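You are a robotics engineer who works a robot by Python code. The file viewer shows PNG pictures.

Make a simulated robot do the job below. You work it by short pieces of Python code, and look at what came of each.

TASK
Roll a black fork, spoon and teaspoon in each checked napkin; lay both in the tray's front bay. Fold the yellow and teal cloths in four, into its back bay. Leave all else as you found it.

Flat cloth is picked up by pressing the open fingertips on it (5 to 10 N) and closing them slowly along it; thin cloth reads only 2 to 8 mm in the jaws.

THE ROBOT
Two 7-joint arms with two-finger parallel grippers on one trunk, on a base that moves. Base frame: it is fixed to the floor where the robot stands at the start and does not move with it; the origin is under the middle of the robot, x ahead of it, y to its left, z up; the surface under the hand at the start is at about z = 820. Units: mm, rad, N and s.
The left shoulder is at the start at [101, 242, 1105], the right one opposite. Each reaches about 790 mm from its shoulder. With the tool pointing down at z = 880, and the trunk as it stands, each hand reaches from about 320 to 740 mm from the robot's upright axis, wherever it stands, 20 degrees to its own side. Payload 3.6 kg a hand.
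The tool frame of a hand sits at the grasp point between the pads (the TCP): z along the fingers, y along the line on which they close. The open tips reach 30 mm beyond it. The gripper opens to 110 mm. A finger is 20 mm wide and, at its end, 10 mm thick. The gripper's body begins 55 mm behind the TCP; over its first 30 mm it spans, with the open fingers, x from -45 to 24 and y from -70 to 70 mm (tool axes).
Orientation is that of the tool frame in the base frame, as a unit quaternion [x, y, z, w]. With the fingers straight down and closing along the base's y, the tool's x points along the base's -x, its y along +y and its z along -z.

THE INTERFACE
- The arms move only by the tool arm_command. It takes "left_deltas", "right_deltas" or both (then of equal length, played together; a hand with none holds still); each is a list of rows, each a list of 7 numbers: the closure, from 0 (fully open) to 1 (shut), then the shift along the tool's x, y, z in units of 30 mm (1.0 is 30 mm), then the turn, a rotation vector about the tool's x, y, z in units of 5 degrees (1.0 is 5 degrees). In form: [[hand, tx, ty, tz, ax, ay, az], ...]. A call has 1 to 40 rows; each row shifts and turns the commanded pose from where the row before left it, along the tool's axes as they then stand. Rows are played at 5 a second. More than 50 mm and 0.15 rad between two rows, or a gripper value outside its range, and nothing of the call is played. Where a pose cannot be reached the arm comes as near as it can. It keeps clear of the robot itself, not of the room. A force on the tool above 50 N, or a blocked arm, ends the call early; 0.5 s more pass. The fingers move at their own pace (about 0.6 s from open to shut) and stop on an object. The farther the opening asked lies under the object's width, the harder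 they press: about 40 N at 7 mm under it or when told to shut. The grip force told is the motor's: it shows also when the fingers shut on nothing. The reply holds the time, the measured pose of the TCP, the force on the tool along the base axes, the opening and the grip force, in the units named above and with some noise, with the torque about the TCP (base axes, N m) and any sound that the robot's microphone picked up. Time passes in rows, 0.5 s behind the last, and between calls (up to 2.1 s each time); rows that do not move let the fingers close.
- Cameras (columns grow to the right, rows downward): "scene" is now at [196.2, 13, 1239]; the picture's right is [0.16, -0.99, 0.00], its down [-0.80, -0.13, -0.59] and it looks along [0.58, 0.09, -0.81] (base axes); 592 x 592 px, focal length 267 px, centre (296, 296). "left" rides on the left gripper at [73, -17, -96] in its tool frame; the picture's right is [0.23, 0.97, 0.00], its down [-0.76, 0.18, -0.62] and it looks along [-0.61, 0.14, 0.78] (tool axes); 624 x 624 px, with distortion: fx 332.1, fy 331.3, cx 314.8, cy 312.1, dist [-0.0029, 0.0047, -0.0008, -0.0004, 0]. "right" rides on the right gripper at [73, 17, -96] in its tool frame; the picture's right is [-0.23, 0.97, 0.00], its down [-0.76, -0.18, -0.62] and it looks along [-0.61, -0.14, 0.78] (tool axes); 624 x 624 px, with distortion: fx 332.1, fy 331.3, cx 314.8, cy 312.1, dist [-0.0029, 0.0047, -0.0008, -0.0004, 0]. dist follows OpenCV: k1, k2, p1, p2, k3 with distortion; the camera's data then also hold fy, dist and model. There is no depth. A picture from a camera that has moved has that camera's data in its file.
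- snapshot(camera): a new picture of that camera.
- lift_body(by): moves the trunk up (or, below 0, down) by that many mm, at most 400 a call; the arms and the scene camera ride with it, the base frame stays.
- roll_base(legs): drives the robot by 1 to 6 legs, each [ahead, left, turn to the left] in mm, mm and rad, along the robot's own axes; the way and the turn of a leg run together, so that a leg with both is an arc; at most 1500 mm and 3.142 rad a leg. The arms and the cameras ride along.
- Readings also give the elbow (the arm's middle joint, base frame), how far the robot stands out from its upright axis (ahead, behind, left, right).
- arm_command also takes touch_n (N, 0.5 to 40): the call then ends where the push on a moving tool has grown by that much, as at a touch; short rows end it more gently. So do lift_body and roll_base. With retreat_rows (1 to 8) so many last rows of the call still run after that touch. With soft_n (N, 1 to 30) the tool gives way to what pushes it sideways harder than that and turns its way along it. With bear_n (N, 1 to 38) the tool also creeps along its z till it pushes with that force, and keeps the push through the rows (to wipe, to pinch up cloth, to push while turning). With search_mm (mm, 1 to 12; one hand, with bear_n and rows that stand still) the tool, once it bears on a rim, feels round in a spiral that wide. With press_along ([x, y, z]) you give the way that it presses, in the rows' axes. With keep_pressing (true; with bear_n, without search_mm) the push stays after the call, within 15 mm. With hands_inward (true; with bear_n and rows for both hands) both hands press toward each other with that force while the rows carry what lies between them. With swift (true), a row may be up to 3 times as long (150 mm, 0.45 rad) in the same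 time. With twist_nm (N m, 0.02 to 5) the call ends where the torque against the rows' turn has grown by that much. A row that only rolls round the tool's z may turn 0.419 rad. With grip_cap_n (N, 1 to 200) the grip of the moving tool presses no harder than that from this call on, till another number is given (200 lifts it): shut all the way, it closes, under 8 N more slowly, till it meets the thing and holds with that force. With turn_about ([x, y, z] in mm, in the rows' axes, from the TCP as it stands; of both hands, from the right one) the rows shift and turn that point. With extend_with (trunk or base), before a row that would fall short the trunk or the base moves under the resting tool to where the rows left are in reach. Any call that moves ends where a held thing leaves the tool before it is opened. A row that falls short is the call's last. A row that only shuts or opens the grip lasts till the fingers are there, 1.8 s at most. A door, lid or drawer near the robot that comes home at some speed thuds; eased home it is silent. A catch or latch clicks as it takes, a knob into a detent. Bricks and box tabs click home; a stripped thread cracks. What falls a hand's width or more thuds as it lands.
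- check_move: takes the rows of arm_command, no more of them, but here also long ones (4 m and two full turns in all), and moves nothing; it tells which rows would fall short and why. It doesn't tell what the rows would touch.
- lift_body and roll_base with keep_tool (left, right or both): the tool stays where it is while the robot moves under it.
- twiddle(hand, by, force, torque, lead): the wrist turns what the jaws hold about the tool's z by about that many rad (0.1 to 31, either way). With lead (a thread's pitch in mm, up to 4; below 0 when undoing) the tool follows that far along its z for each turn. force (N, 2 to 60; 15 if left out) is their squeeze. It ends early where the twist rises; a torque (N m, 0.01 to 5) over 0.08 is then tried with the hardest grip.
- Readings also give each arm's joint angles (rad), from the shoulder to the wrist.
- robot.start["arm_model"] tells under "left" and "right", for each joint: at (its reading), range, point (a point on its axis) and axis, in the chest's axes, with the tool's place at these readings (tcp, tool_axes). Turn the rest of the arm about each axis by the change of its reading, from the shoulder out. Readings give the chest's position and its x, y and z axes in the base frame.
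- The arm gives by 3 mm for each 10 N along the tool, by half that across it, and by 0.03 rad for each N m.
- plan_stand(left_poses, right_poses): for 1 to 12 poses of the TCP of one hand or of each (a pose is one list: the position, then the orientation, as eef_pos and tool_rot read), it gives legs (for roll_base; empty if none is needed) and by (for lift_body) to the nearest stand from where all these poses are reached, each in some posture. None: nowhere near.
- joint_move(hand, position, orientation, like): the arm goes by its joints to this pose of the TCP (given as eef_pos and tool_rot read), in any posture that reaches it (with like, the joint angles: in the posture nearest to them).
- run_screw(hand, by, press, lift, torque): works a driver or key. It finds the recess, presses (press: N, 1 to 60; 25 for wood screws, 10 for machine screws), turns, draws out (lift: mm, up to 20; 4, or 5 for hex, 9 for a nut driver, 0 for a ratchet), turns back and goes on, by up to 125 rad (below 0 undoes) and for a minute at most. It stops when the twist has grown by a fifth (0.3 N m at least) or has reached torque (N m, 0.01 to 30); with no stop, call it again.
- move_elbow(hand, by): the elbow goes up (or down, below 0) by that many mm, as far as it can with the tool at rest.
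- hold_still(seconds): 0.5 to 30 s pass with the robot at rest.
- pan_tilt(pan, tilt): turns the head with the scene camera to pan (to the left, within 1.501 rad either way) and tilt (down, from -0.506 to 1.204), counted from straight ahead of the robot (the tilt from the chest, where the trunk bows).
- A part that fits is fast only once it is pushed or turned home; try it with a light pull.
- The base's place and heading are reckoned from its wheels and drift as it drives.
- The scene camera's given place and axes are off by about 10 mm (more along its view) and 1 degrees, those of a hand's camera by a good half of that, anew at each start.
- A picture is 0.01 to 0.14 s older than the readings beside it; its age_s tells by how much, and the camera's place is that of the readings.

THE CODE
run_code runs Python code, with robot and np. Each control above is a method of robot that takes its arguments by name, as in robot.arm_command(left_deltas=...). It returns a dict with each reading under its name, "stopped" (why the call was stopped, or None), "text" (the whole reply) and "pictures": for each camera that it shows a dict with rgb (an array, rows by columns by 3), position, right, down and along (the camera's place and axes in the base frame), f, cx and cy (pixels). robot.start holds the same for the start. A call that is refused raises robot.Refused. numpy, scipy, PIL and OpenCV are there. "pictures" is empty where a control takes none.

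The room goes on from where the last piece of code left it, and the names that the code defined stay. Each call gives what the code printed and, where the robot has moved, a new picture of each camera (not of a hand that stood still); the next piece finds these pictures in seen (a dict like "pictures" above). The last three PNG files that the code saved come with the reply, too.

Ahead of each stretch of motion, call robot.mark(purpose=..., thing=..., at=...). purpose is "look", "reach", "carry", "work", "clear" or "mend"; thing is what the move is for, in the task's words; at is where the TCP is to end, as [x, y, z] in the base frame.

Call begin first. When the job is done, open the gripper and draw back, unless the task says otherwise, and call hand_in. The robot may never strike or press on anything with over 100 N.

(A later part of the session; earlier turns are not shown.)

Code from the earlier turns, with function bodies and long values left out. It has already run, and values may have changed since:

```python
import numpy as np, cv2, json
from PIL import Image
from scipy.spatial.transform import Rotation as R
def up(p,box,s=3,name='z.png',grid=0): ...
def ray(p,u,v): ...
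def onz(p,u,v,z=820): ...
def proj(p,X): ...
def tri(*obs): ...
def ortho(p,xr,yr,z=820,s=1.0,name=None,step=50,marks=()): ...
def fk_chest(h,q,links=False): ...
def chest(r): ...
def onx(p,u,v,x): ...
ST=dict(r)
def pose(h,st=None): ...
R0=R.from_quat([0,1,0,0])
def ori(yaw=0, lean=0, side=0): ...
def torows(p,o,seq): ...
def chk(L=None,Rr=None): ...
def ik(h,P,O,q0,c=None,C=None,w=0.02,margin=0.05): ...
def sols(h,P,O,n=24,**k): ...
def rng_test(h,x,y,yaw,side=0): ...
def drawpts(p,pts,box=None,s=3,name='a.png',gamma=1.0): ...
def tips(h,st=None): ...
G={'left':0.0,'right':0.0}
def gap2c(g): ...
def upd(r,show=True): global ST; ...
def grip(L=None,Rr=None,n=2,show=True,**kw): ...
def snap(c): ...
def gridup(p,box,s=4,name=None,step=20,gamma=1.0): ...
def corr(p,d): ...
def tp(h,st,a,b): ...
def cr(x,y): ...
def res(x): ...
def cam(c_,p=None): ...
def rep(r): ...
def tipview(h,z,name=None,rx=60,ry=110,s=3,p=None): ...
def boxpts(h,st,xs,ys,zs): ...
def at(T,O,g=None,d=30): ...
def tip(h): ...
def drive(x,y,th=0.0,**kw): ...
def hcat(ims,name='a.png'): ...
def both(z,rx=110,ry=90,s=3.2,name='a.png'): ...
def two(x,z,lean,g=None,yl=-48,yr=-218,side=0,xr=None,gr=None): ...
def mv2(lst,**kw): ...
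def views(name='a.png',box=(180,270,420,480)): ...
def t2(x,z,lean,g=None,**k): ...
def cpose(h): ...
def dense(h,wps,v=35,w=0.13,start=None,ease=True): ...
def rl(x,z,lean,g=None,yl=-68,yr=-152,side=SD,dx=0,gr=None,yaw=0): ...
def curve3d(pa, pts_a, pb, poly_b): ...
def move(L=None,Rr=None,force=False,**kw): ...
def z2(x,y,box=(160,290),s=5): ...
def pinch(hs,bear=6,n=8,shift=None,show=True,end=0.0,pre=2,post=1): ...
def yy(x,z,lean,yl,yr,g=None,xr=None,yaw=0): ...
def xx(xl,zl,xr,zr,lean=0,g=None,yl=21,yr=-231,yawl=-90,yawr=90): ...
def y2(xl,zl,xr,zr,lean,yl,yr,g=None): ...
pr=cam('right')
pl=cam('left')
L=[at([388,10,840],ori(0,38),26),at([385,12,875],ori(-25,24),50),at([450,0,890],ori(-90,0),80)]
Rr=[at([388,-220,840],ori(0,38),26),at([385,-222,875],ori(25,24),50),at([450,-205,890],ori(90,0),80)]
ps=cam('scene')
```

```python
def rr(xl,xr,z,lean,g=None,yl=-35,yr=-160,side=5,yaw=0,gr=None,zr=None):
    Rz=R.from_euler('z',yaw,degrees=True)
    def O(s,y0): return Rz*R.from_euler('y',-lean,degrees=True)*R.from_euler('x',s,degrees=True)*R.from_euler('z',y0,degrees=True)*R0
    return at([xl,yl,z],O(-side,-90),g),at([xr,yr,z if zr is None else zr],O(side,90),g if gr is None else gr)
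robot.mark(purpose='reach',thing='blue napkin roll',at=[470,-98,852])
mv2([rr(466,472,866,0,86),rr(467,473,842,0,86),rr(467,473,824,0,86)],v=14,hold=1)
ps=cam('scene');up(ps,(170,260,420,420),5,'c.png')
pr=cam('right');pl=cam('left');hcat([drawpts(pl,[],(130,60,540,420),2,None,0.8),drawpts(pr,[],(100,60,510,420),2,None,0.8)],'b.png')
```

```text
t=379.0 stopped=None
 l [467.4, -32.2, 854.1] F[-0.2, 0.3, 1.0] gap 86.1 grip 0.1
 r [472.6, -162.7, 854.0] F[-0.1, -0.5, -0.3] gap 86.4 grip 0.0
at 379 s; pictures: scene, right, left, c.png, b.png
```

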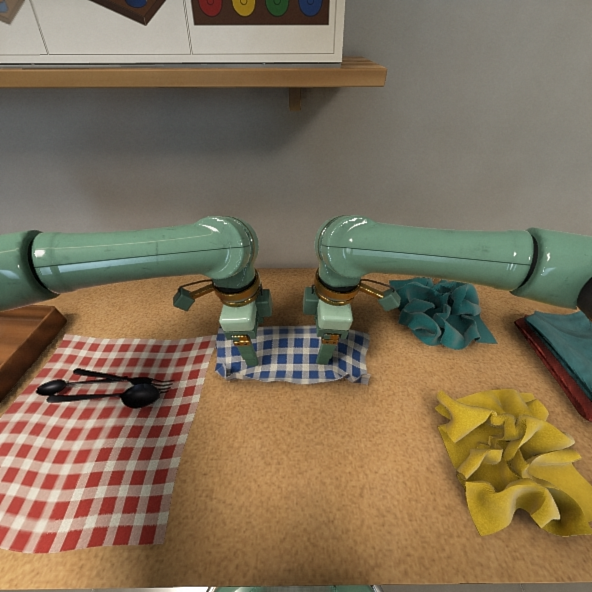

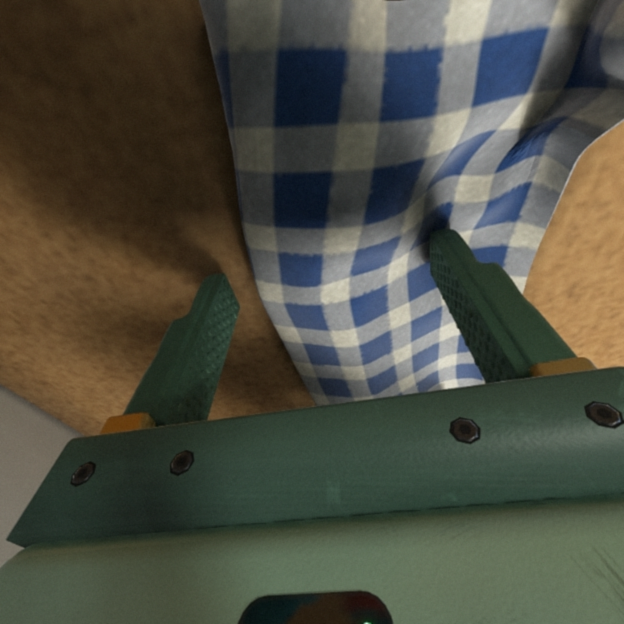

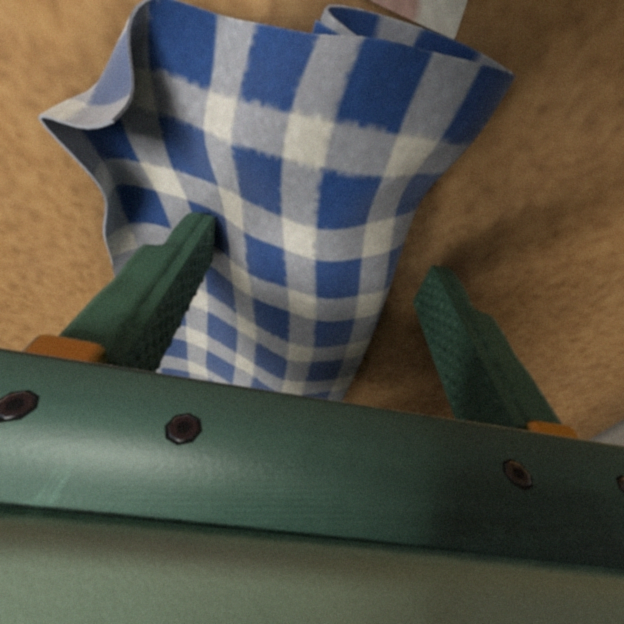

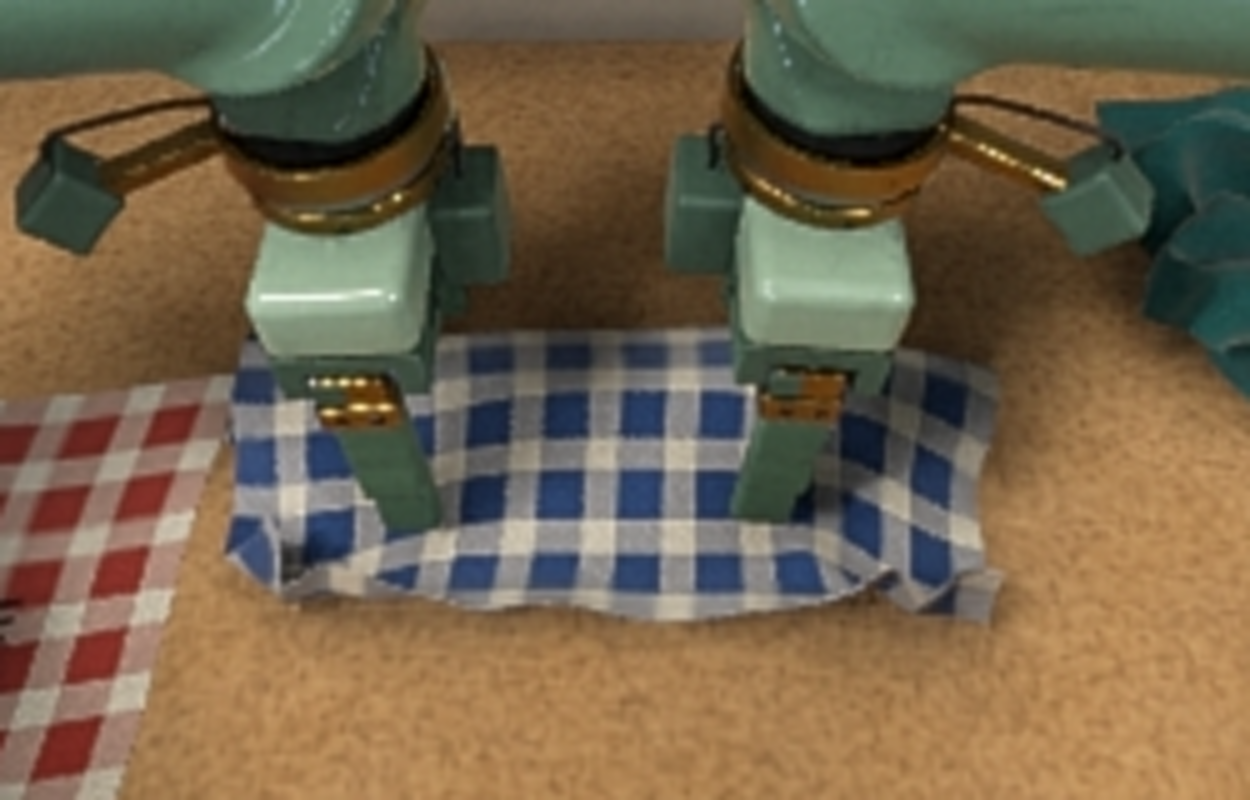

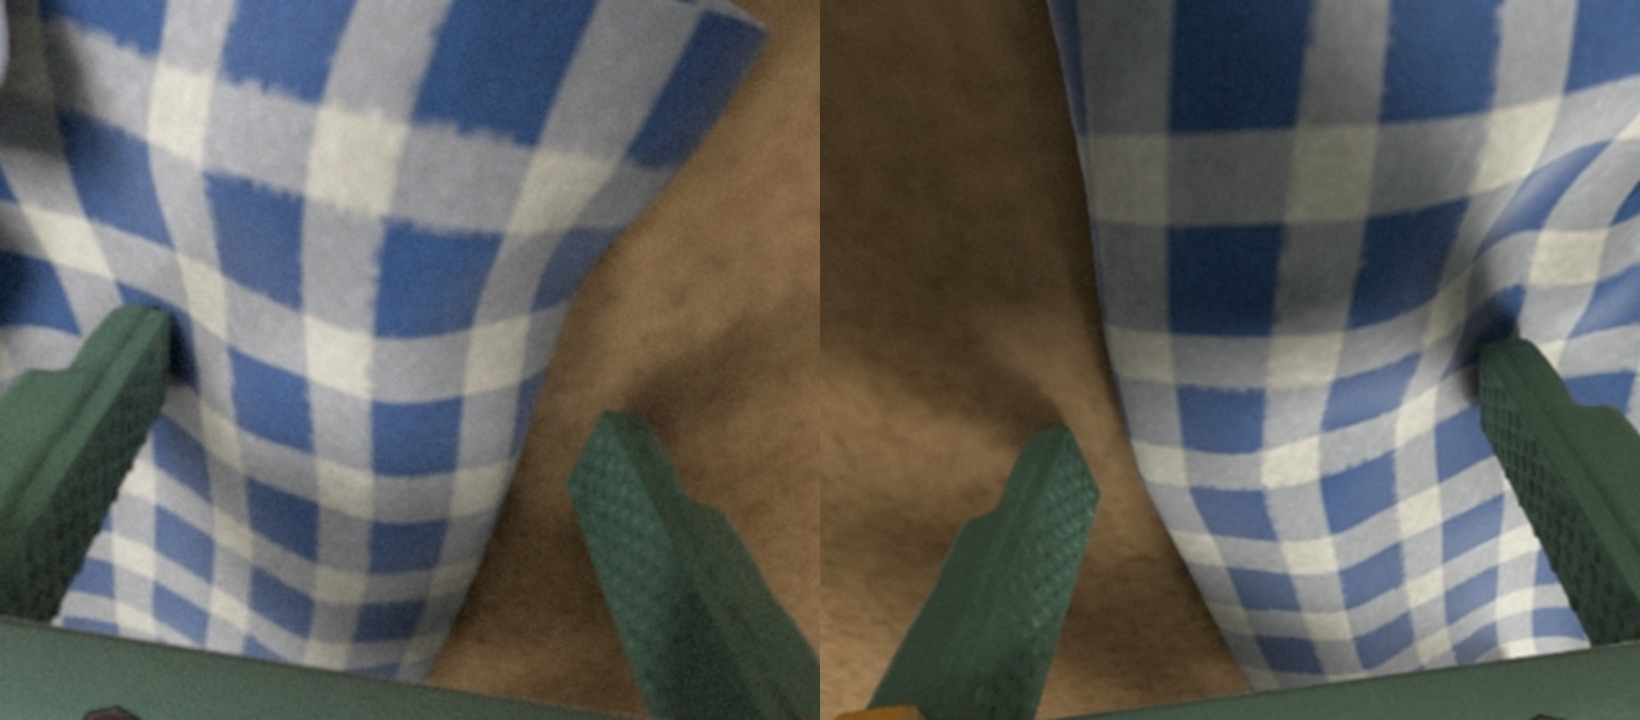

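```python
mv2([rr(467,473,821.3,0,86)],v=5,show=False)
def closeto(hs,g0,g1,n,hold,**kw):
    out={}
    for h in hs:
        a=G[h];b=gap2c(g1)
        out[h+'_deltas']=[[float(a+(b-a)*(i+1)/n)]+[0]*6 for i in range(n)]+[[b]+[0]*6]*hold
        G[h]=b
    return upd(robot.arm_command(**out,**kw))
closeto(['left','right'],86,0,12,3,grip_cap_n=10)
ps=cam('scene');up(ps,(170,260,420,420),5,'c.png')
pr=cam('right');pl=cam('left');hcat([drawpts(pl,[],(130,30,540,420),2,None,0.8),drawpts(pr,[],(100,30,510,420),2,None,0.8)],'b.png')
```

```text
t=386.7 stopped=None
 l [466.0, -32.5, 852.4] F[-0.3, -1.2, 3.8] gap 14.5 grip 7.3
 r [472.8, -162.4, 852.8] F[-1.0, 0.2, 2.5] gap 26.7 grip 8.0
at 387 s; pictures: scene, right, left, c.png, b.png
```

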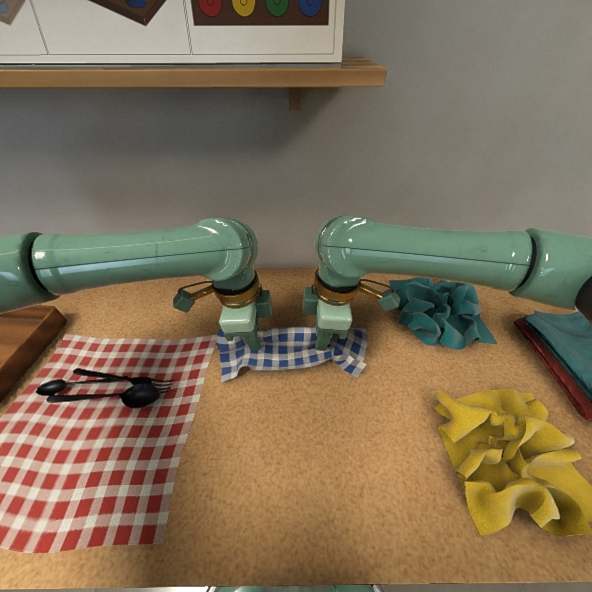

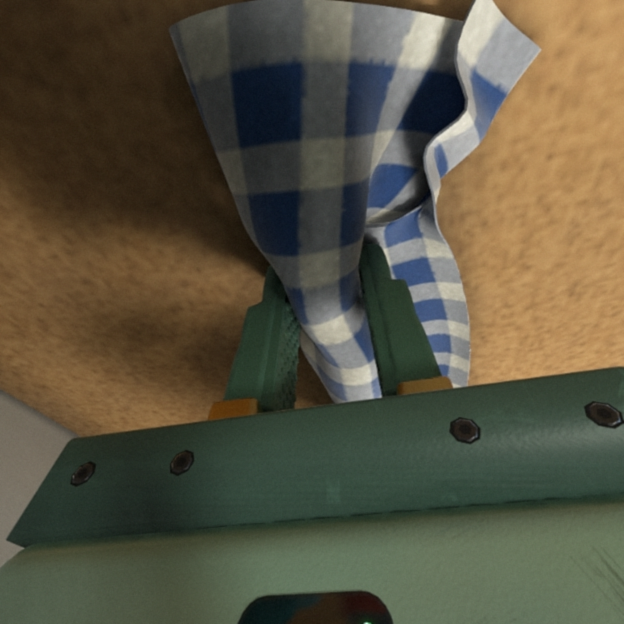

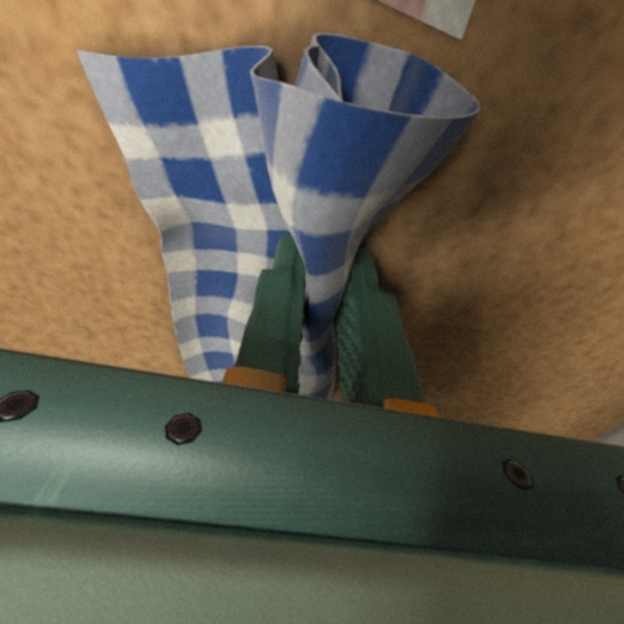

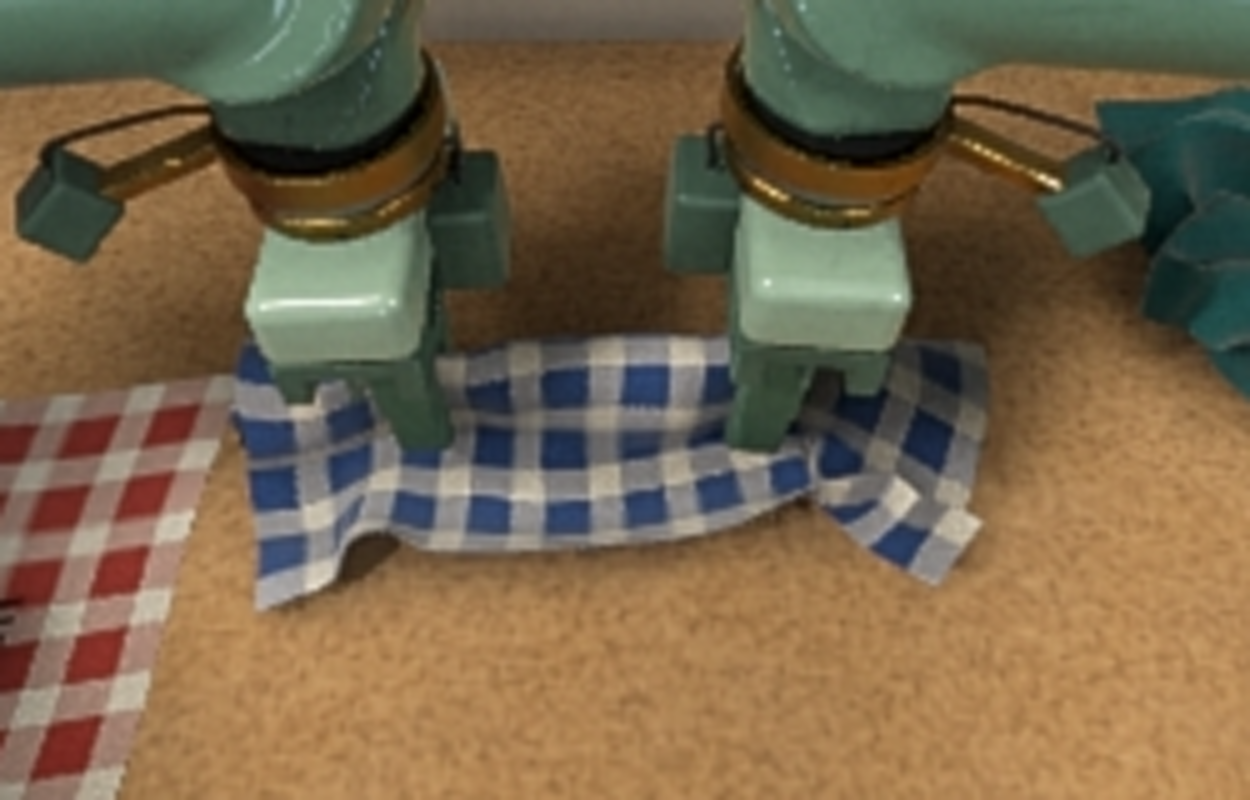

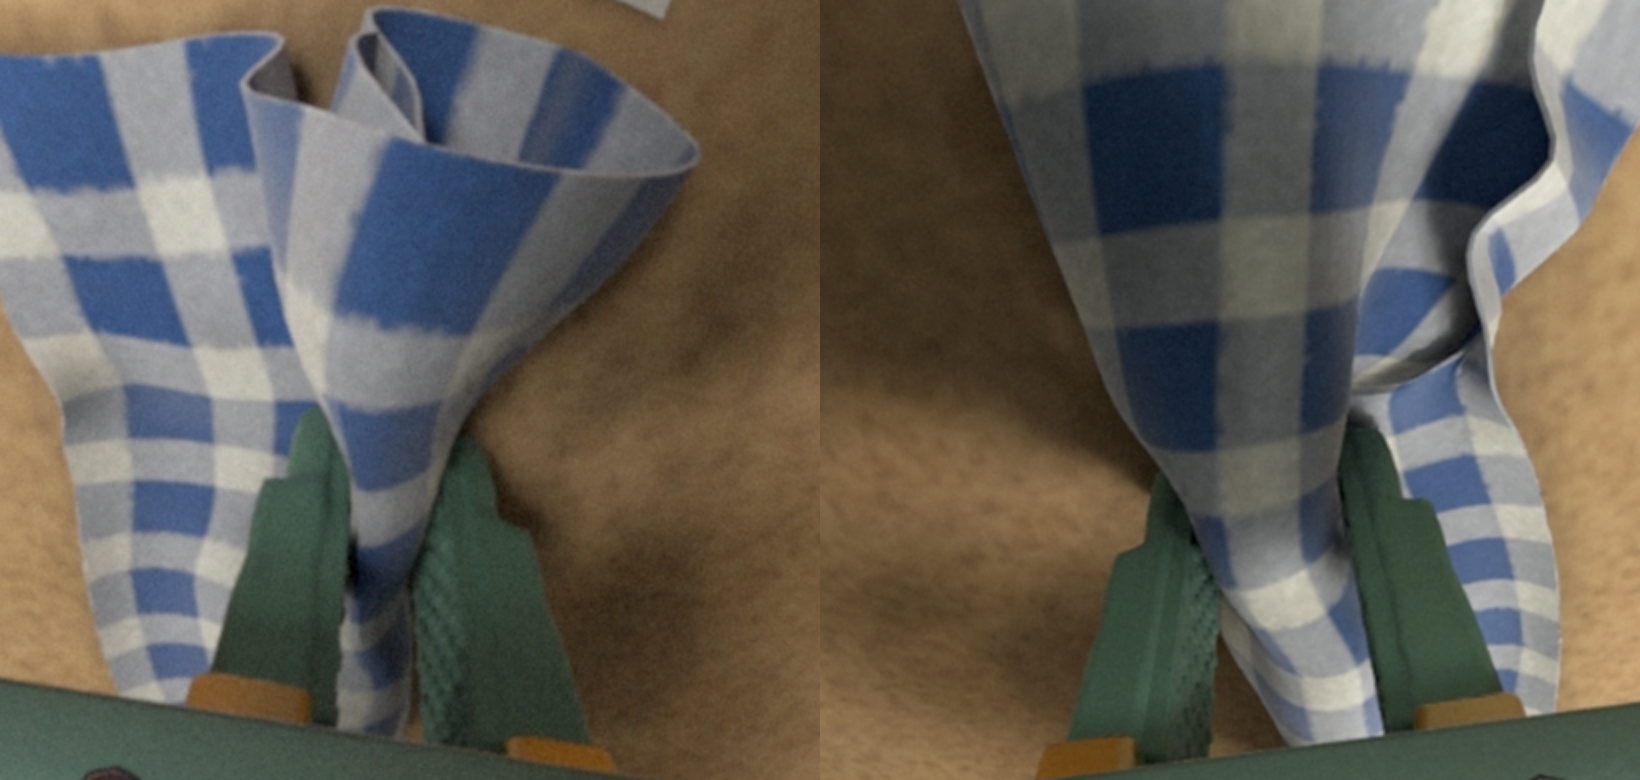

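```python
robot.mark(purpose='carry',thing='blue napkin roll',at=[465,-98,882])
mv2([rr(467,473,829,0),rr(466,471,852,0)],v=6,hold=4)
print(ST['left_mean force'],ST['right_mean force'])
ps=cam('scene');up(ps,(170,260,420,420),5,'c.png')
pr=cam('right');pl=cam('left');hcat([drawpts(pl,[],(130,0,540,420),2,None,0.8),drawpts(pr,[],(130,0,560,420),2,None,0.8)],'b.png')
```

```text
t=388.8 stopped=None
 l [466.9, -32.4, 881.6] F[0.2, -0.8, 0.0] gap 13.3 grip 9.2
 r [471.8, -162.8, 881.2] F[-0.2, 0.6, -1.3] gap 25.8 grip 10.8
[0.29, -0.8, 0.19] [-0.36, 0.59, -1.14]
at 389 s; pictures: scene, right, left, c.png, b.png
```

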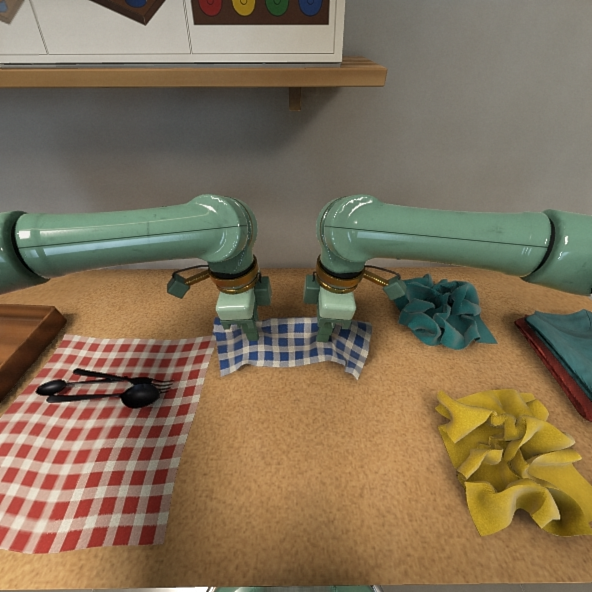

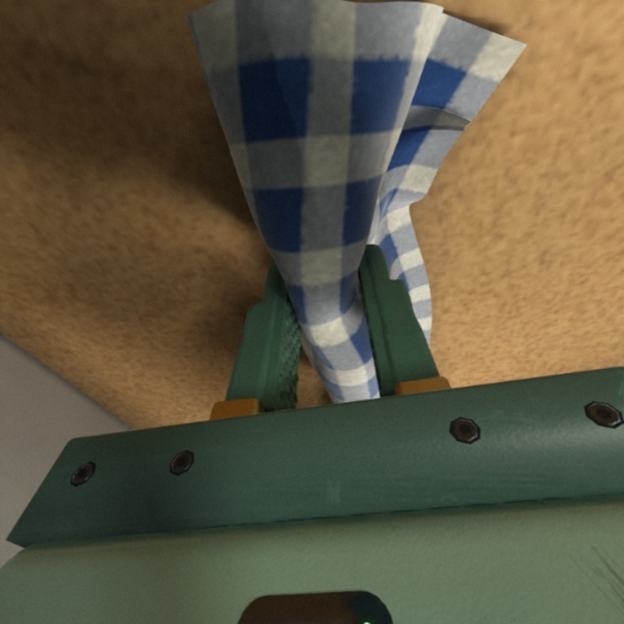

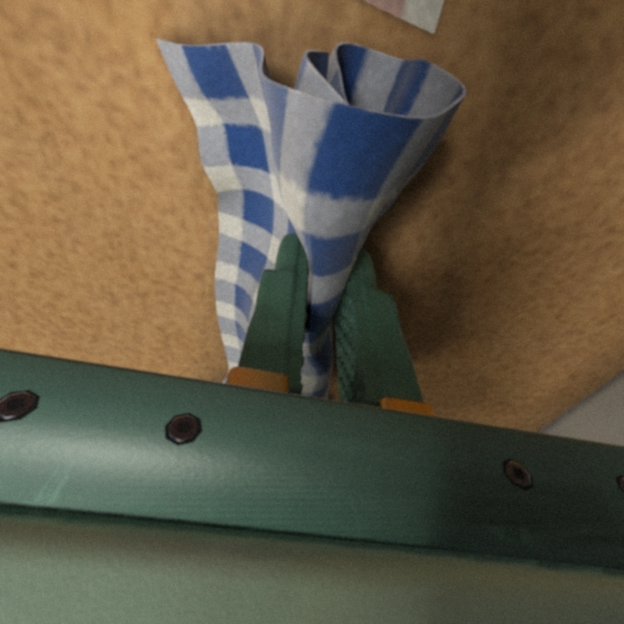

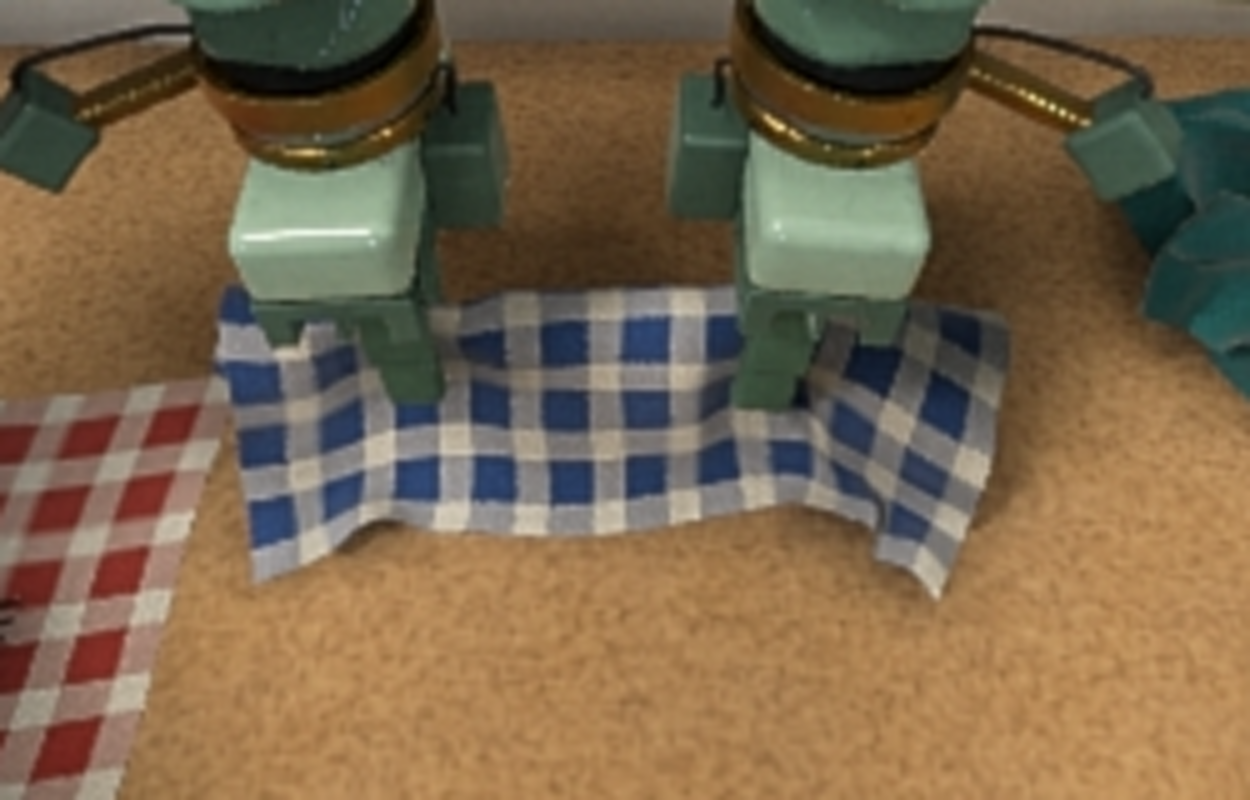

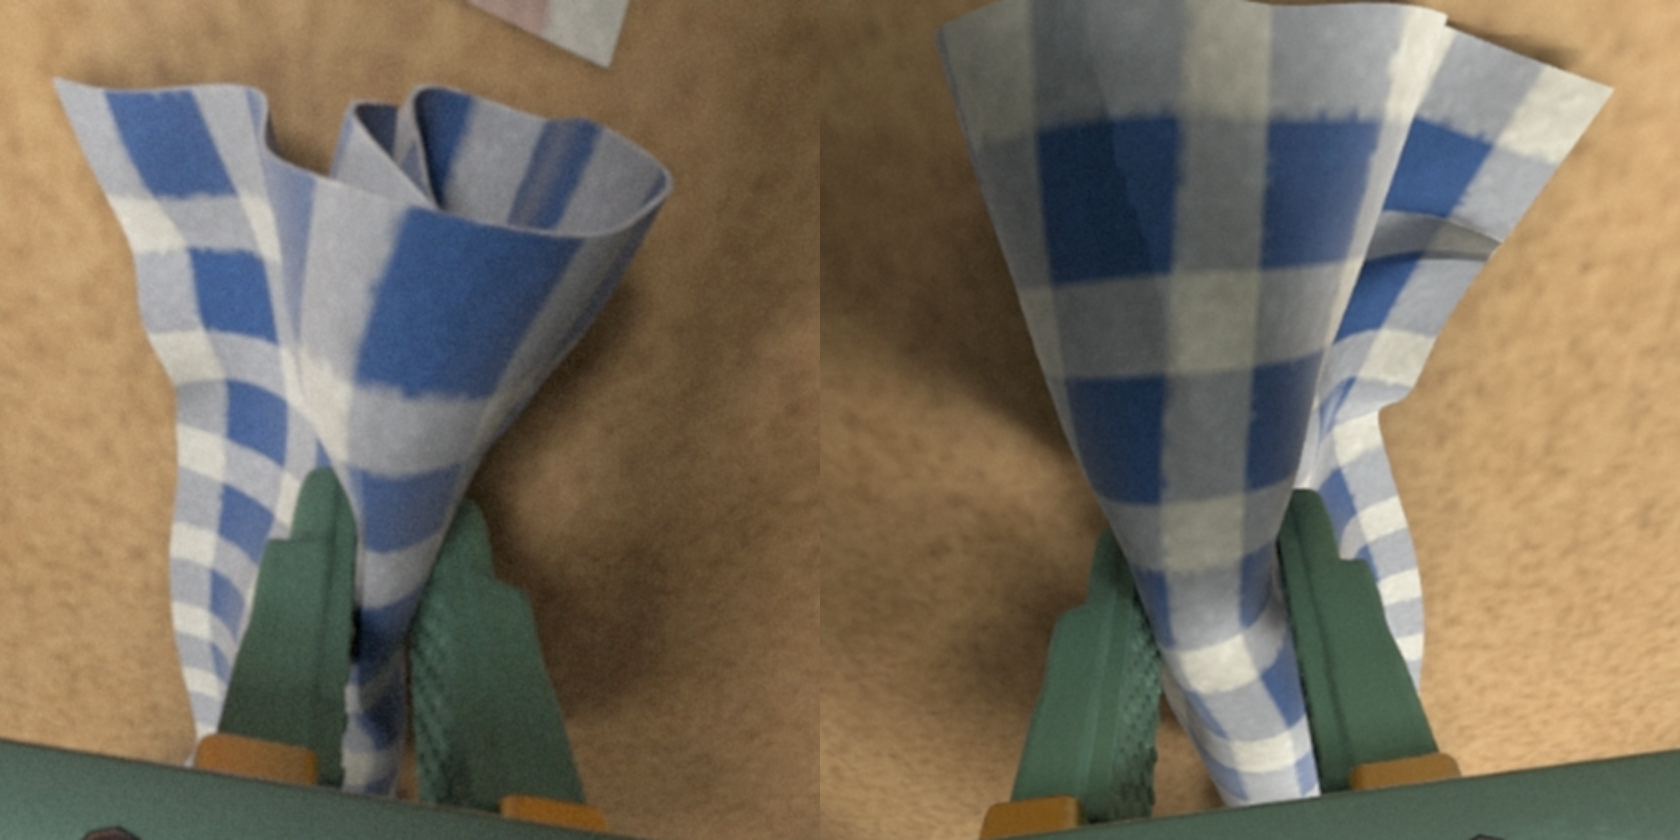

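```python
robot.mark(purpose='carry',thing='blue napkin roll',at=[290,590,965])
mv2([rr(463,466,890,6),rr(458,461,935,14)],v=16,show=False)
drive(-175,580,0.0)
print(tip('left'),tip('right'))
ps=cam('scene');up(ps,(100,230,500,500),3,'c.png')
a=ortho(ps,(130,620),(320,860),858,2,'a.png',step=20)
```

```text
t=412.4 stopped=None
 l [308.0, 638.3, 963.7] F[0.2, -1.0, 0.1] gap 13.3 grip 9.1
 r [312.4, 508.1, 963.9] F[0.3, 1.0, -1.0] gap 25.5 grip 8.8
[-167.6, 553.9, 0.014]
[315.26940144 635.54502869 934.7247358 ] [319.57492783 510.72891565 934.88949823]
at 412 s; pictures: scene, right, left, c.png, a.png
```

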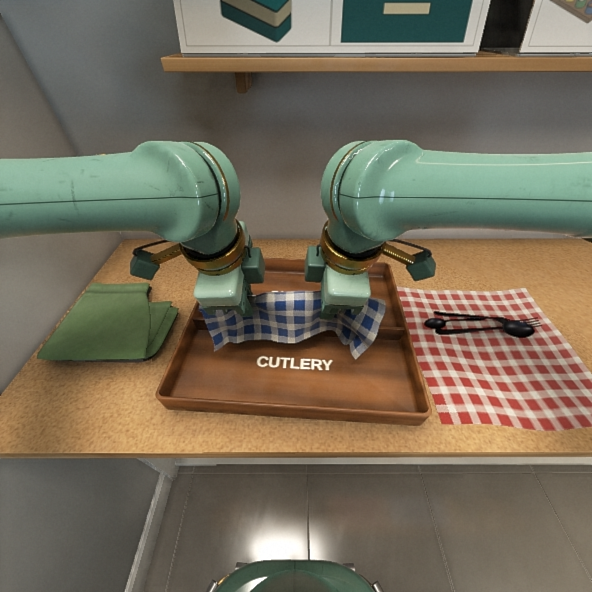

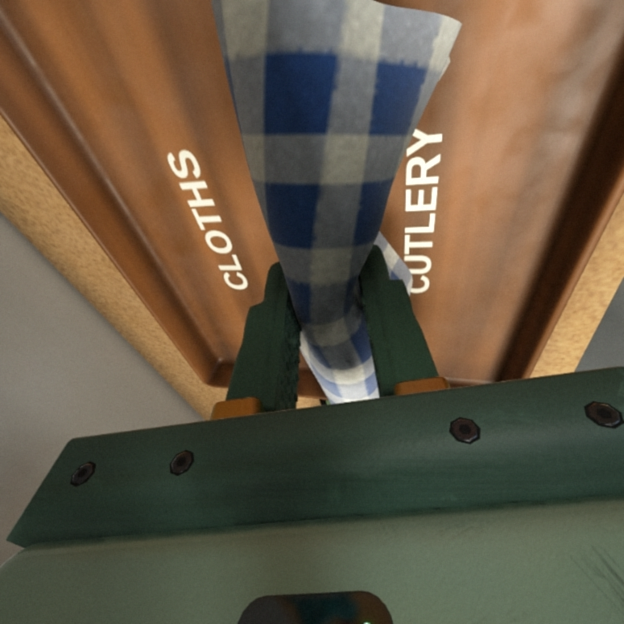

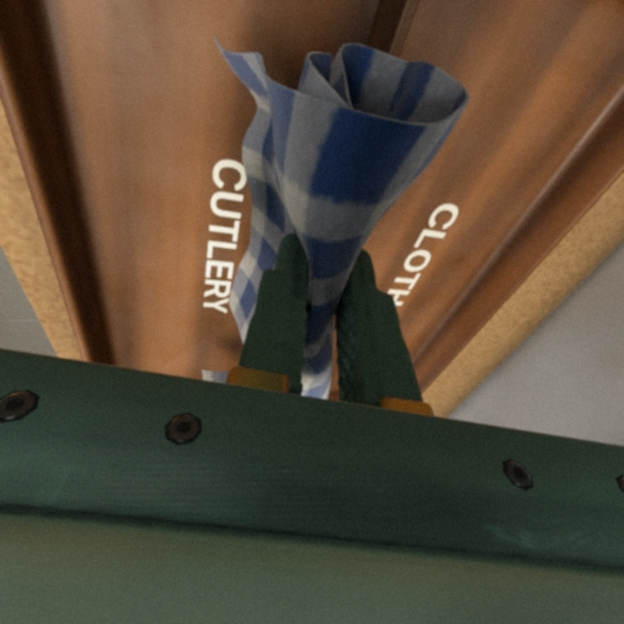

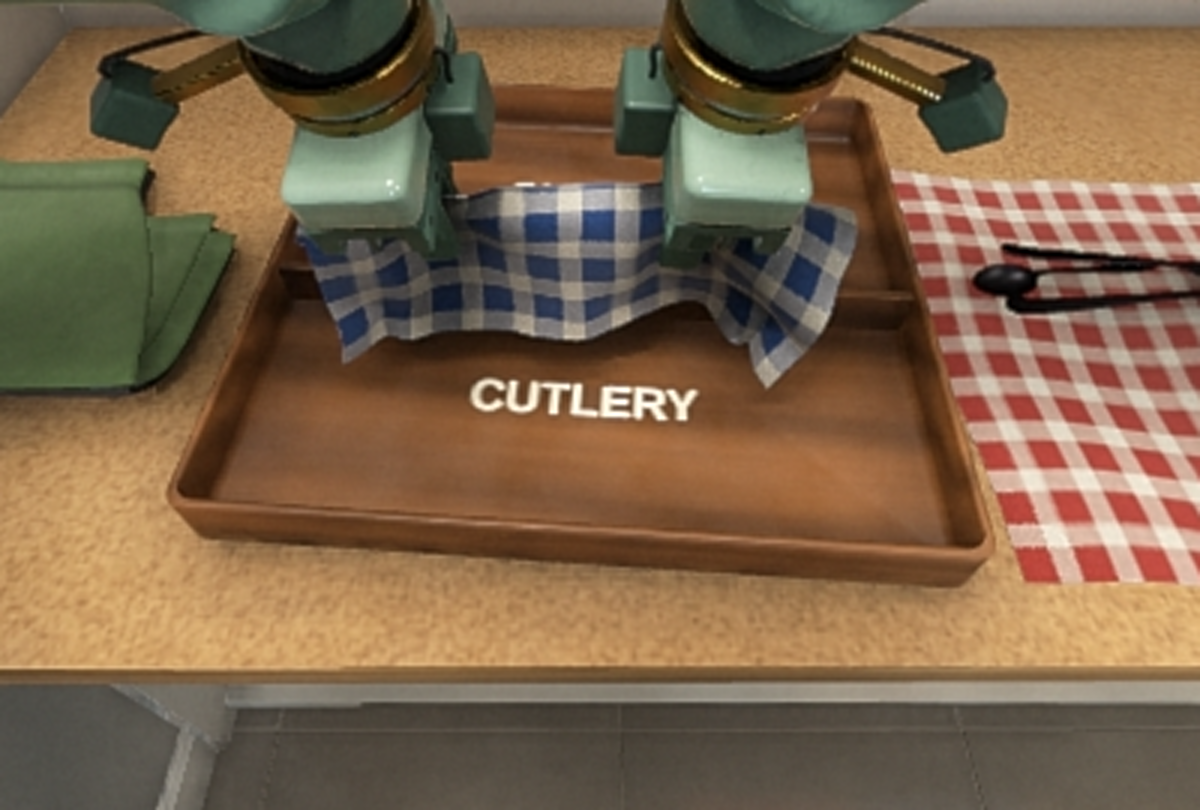

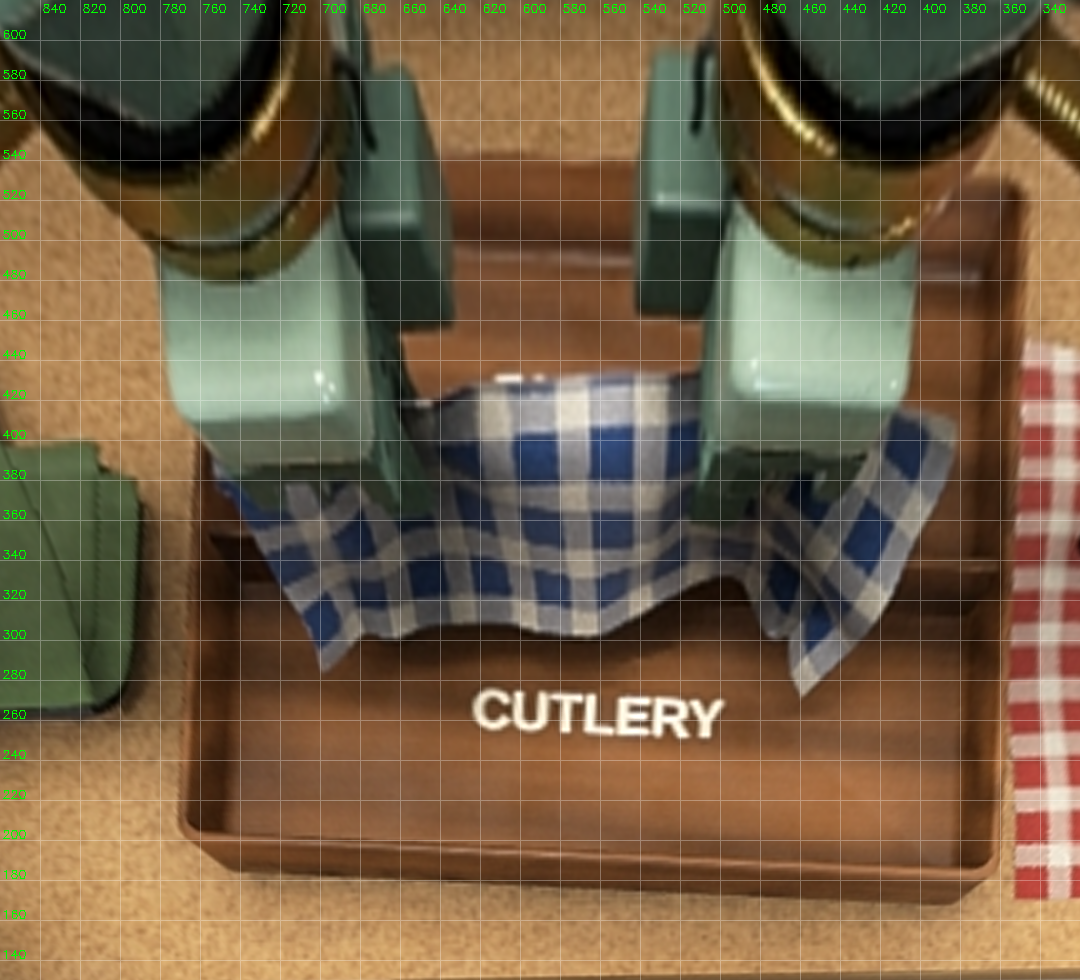

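```python
ps=cam('scene');pl=cam('left');pr=cam('right')
for z in (824,830,836):
    ims=[ortho(p,(220,310),(490,670),z,3,None,step=20) for p in (ps,pl,pr)]
    if z==824: rows=[np.hstack(ims)]
    else: rows.append(np.hstack(ims))
Image.fromarray(np.vstack(rows)).save('a.png')
ims=[ortho(p,(150,580),(340,800),858,1.2,None,step=40) for p in (ps,pl,pr)]
hcat(ims,'b.png')
```

```text
at 413 s; pictures: a.png, b.png
```

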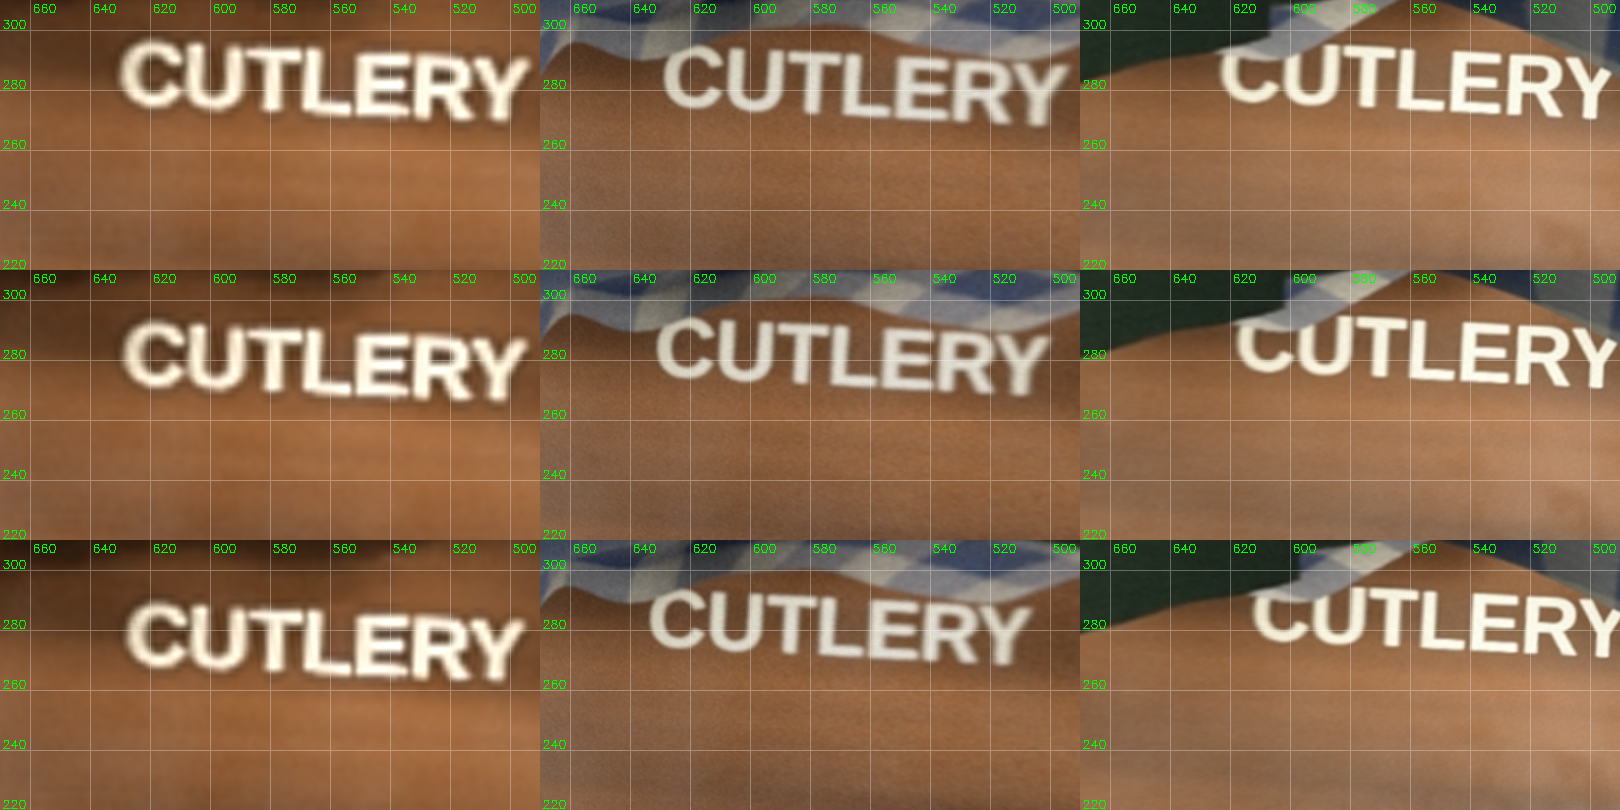

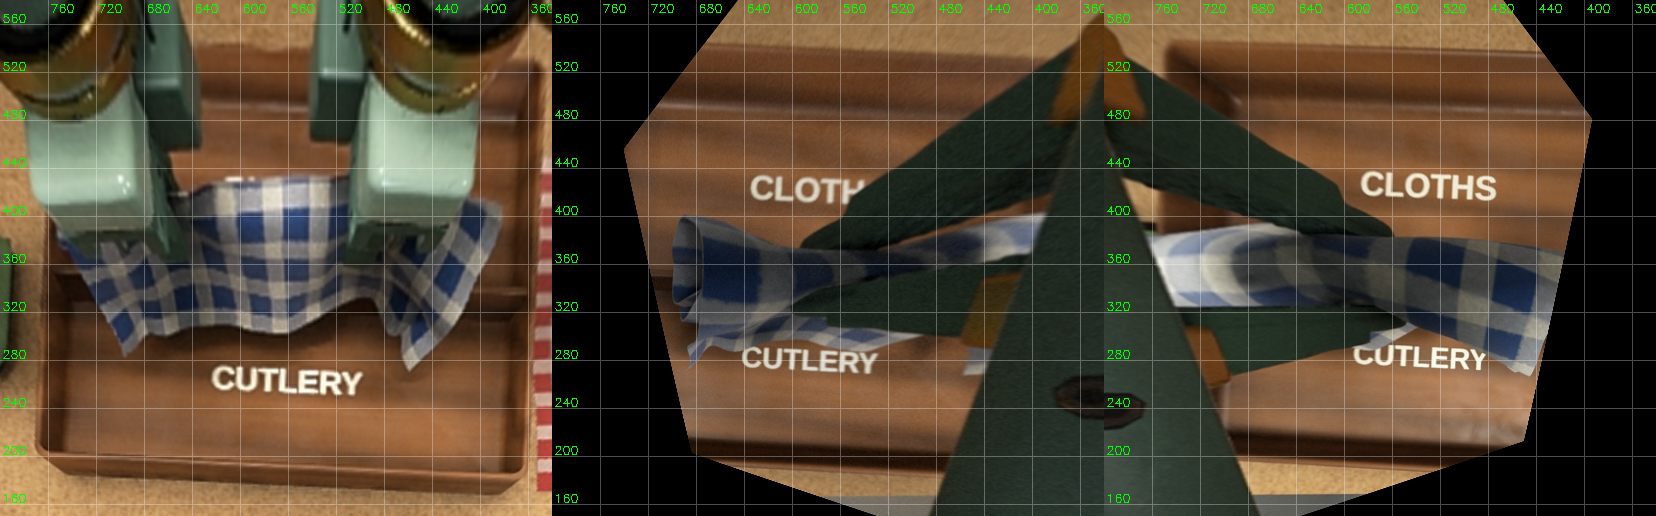

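```python
robot.mark(purpose='carry',thing='blue napkin roll',at=[295,570,858])
def tr(x,z,lean,g=None,gr=None): return rr(x+3,x-3,z,lean,g,yl=632,yr=507,yaw=-5,gr=gr)
mv2([tr(362,915,14),tr(384,888,14),tr(372,875,14),tr(340,874,14),tr(320,871,14)],v=16,hold=1)
ps=cam('scene');up(ps,(150,250,450,440),4,'c.png')
pr=cam('right');pl=cam('left');hcat([drawpts(pl,[],(100,0,540,420),1.9,None,0.7),drawpts(pr,[],(100,0,560,420),1.9,None,0.7)],'b.png')
```

```text
t=415.9 stopped=stopped in row 11 (right hand): the held thing left the tool; the commanded pose is now the measured one
 l [316.1, 634.2, 900.1] F[-0.3, 0.2, -0.3] gap 12.5 grip 5.8
 r [310.2, 503.8, 900.1] F[0.8, -0.6, -0.4] gap 16.2 grip 0.1
at 416 s; pictures: scene, right, left, c.png, b.png
```

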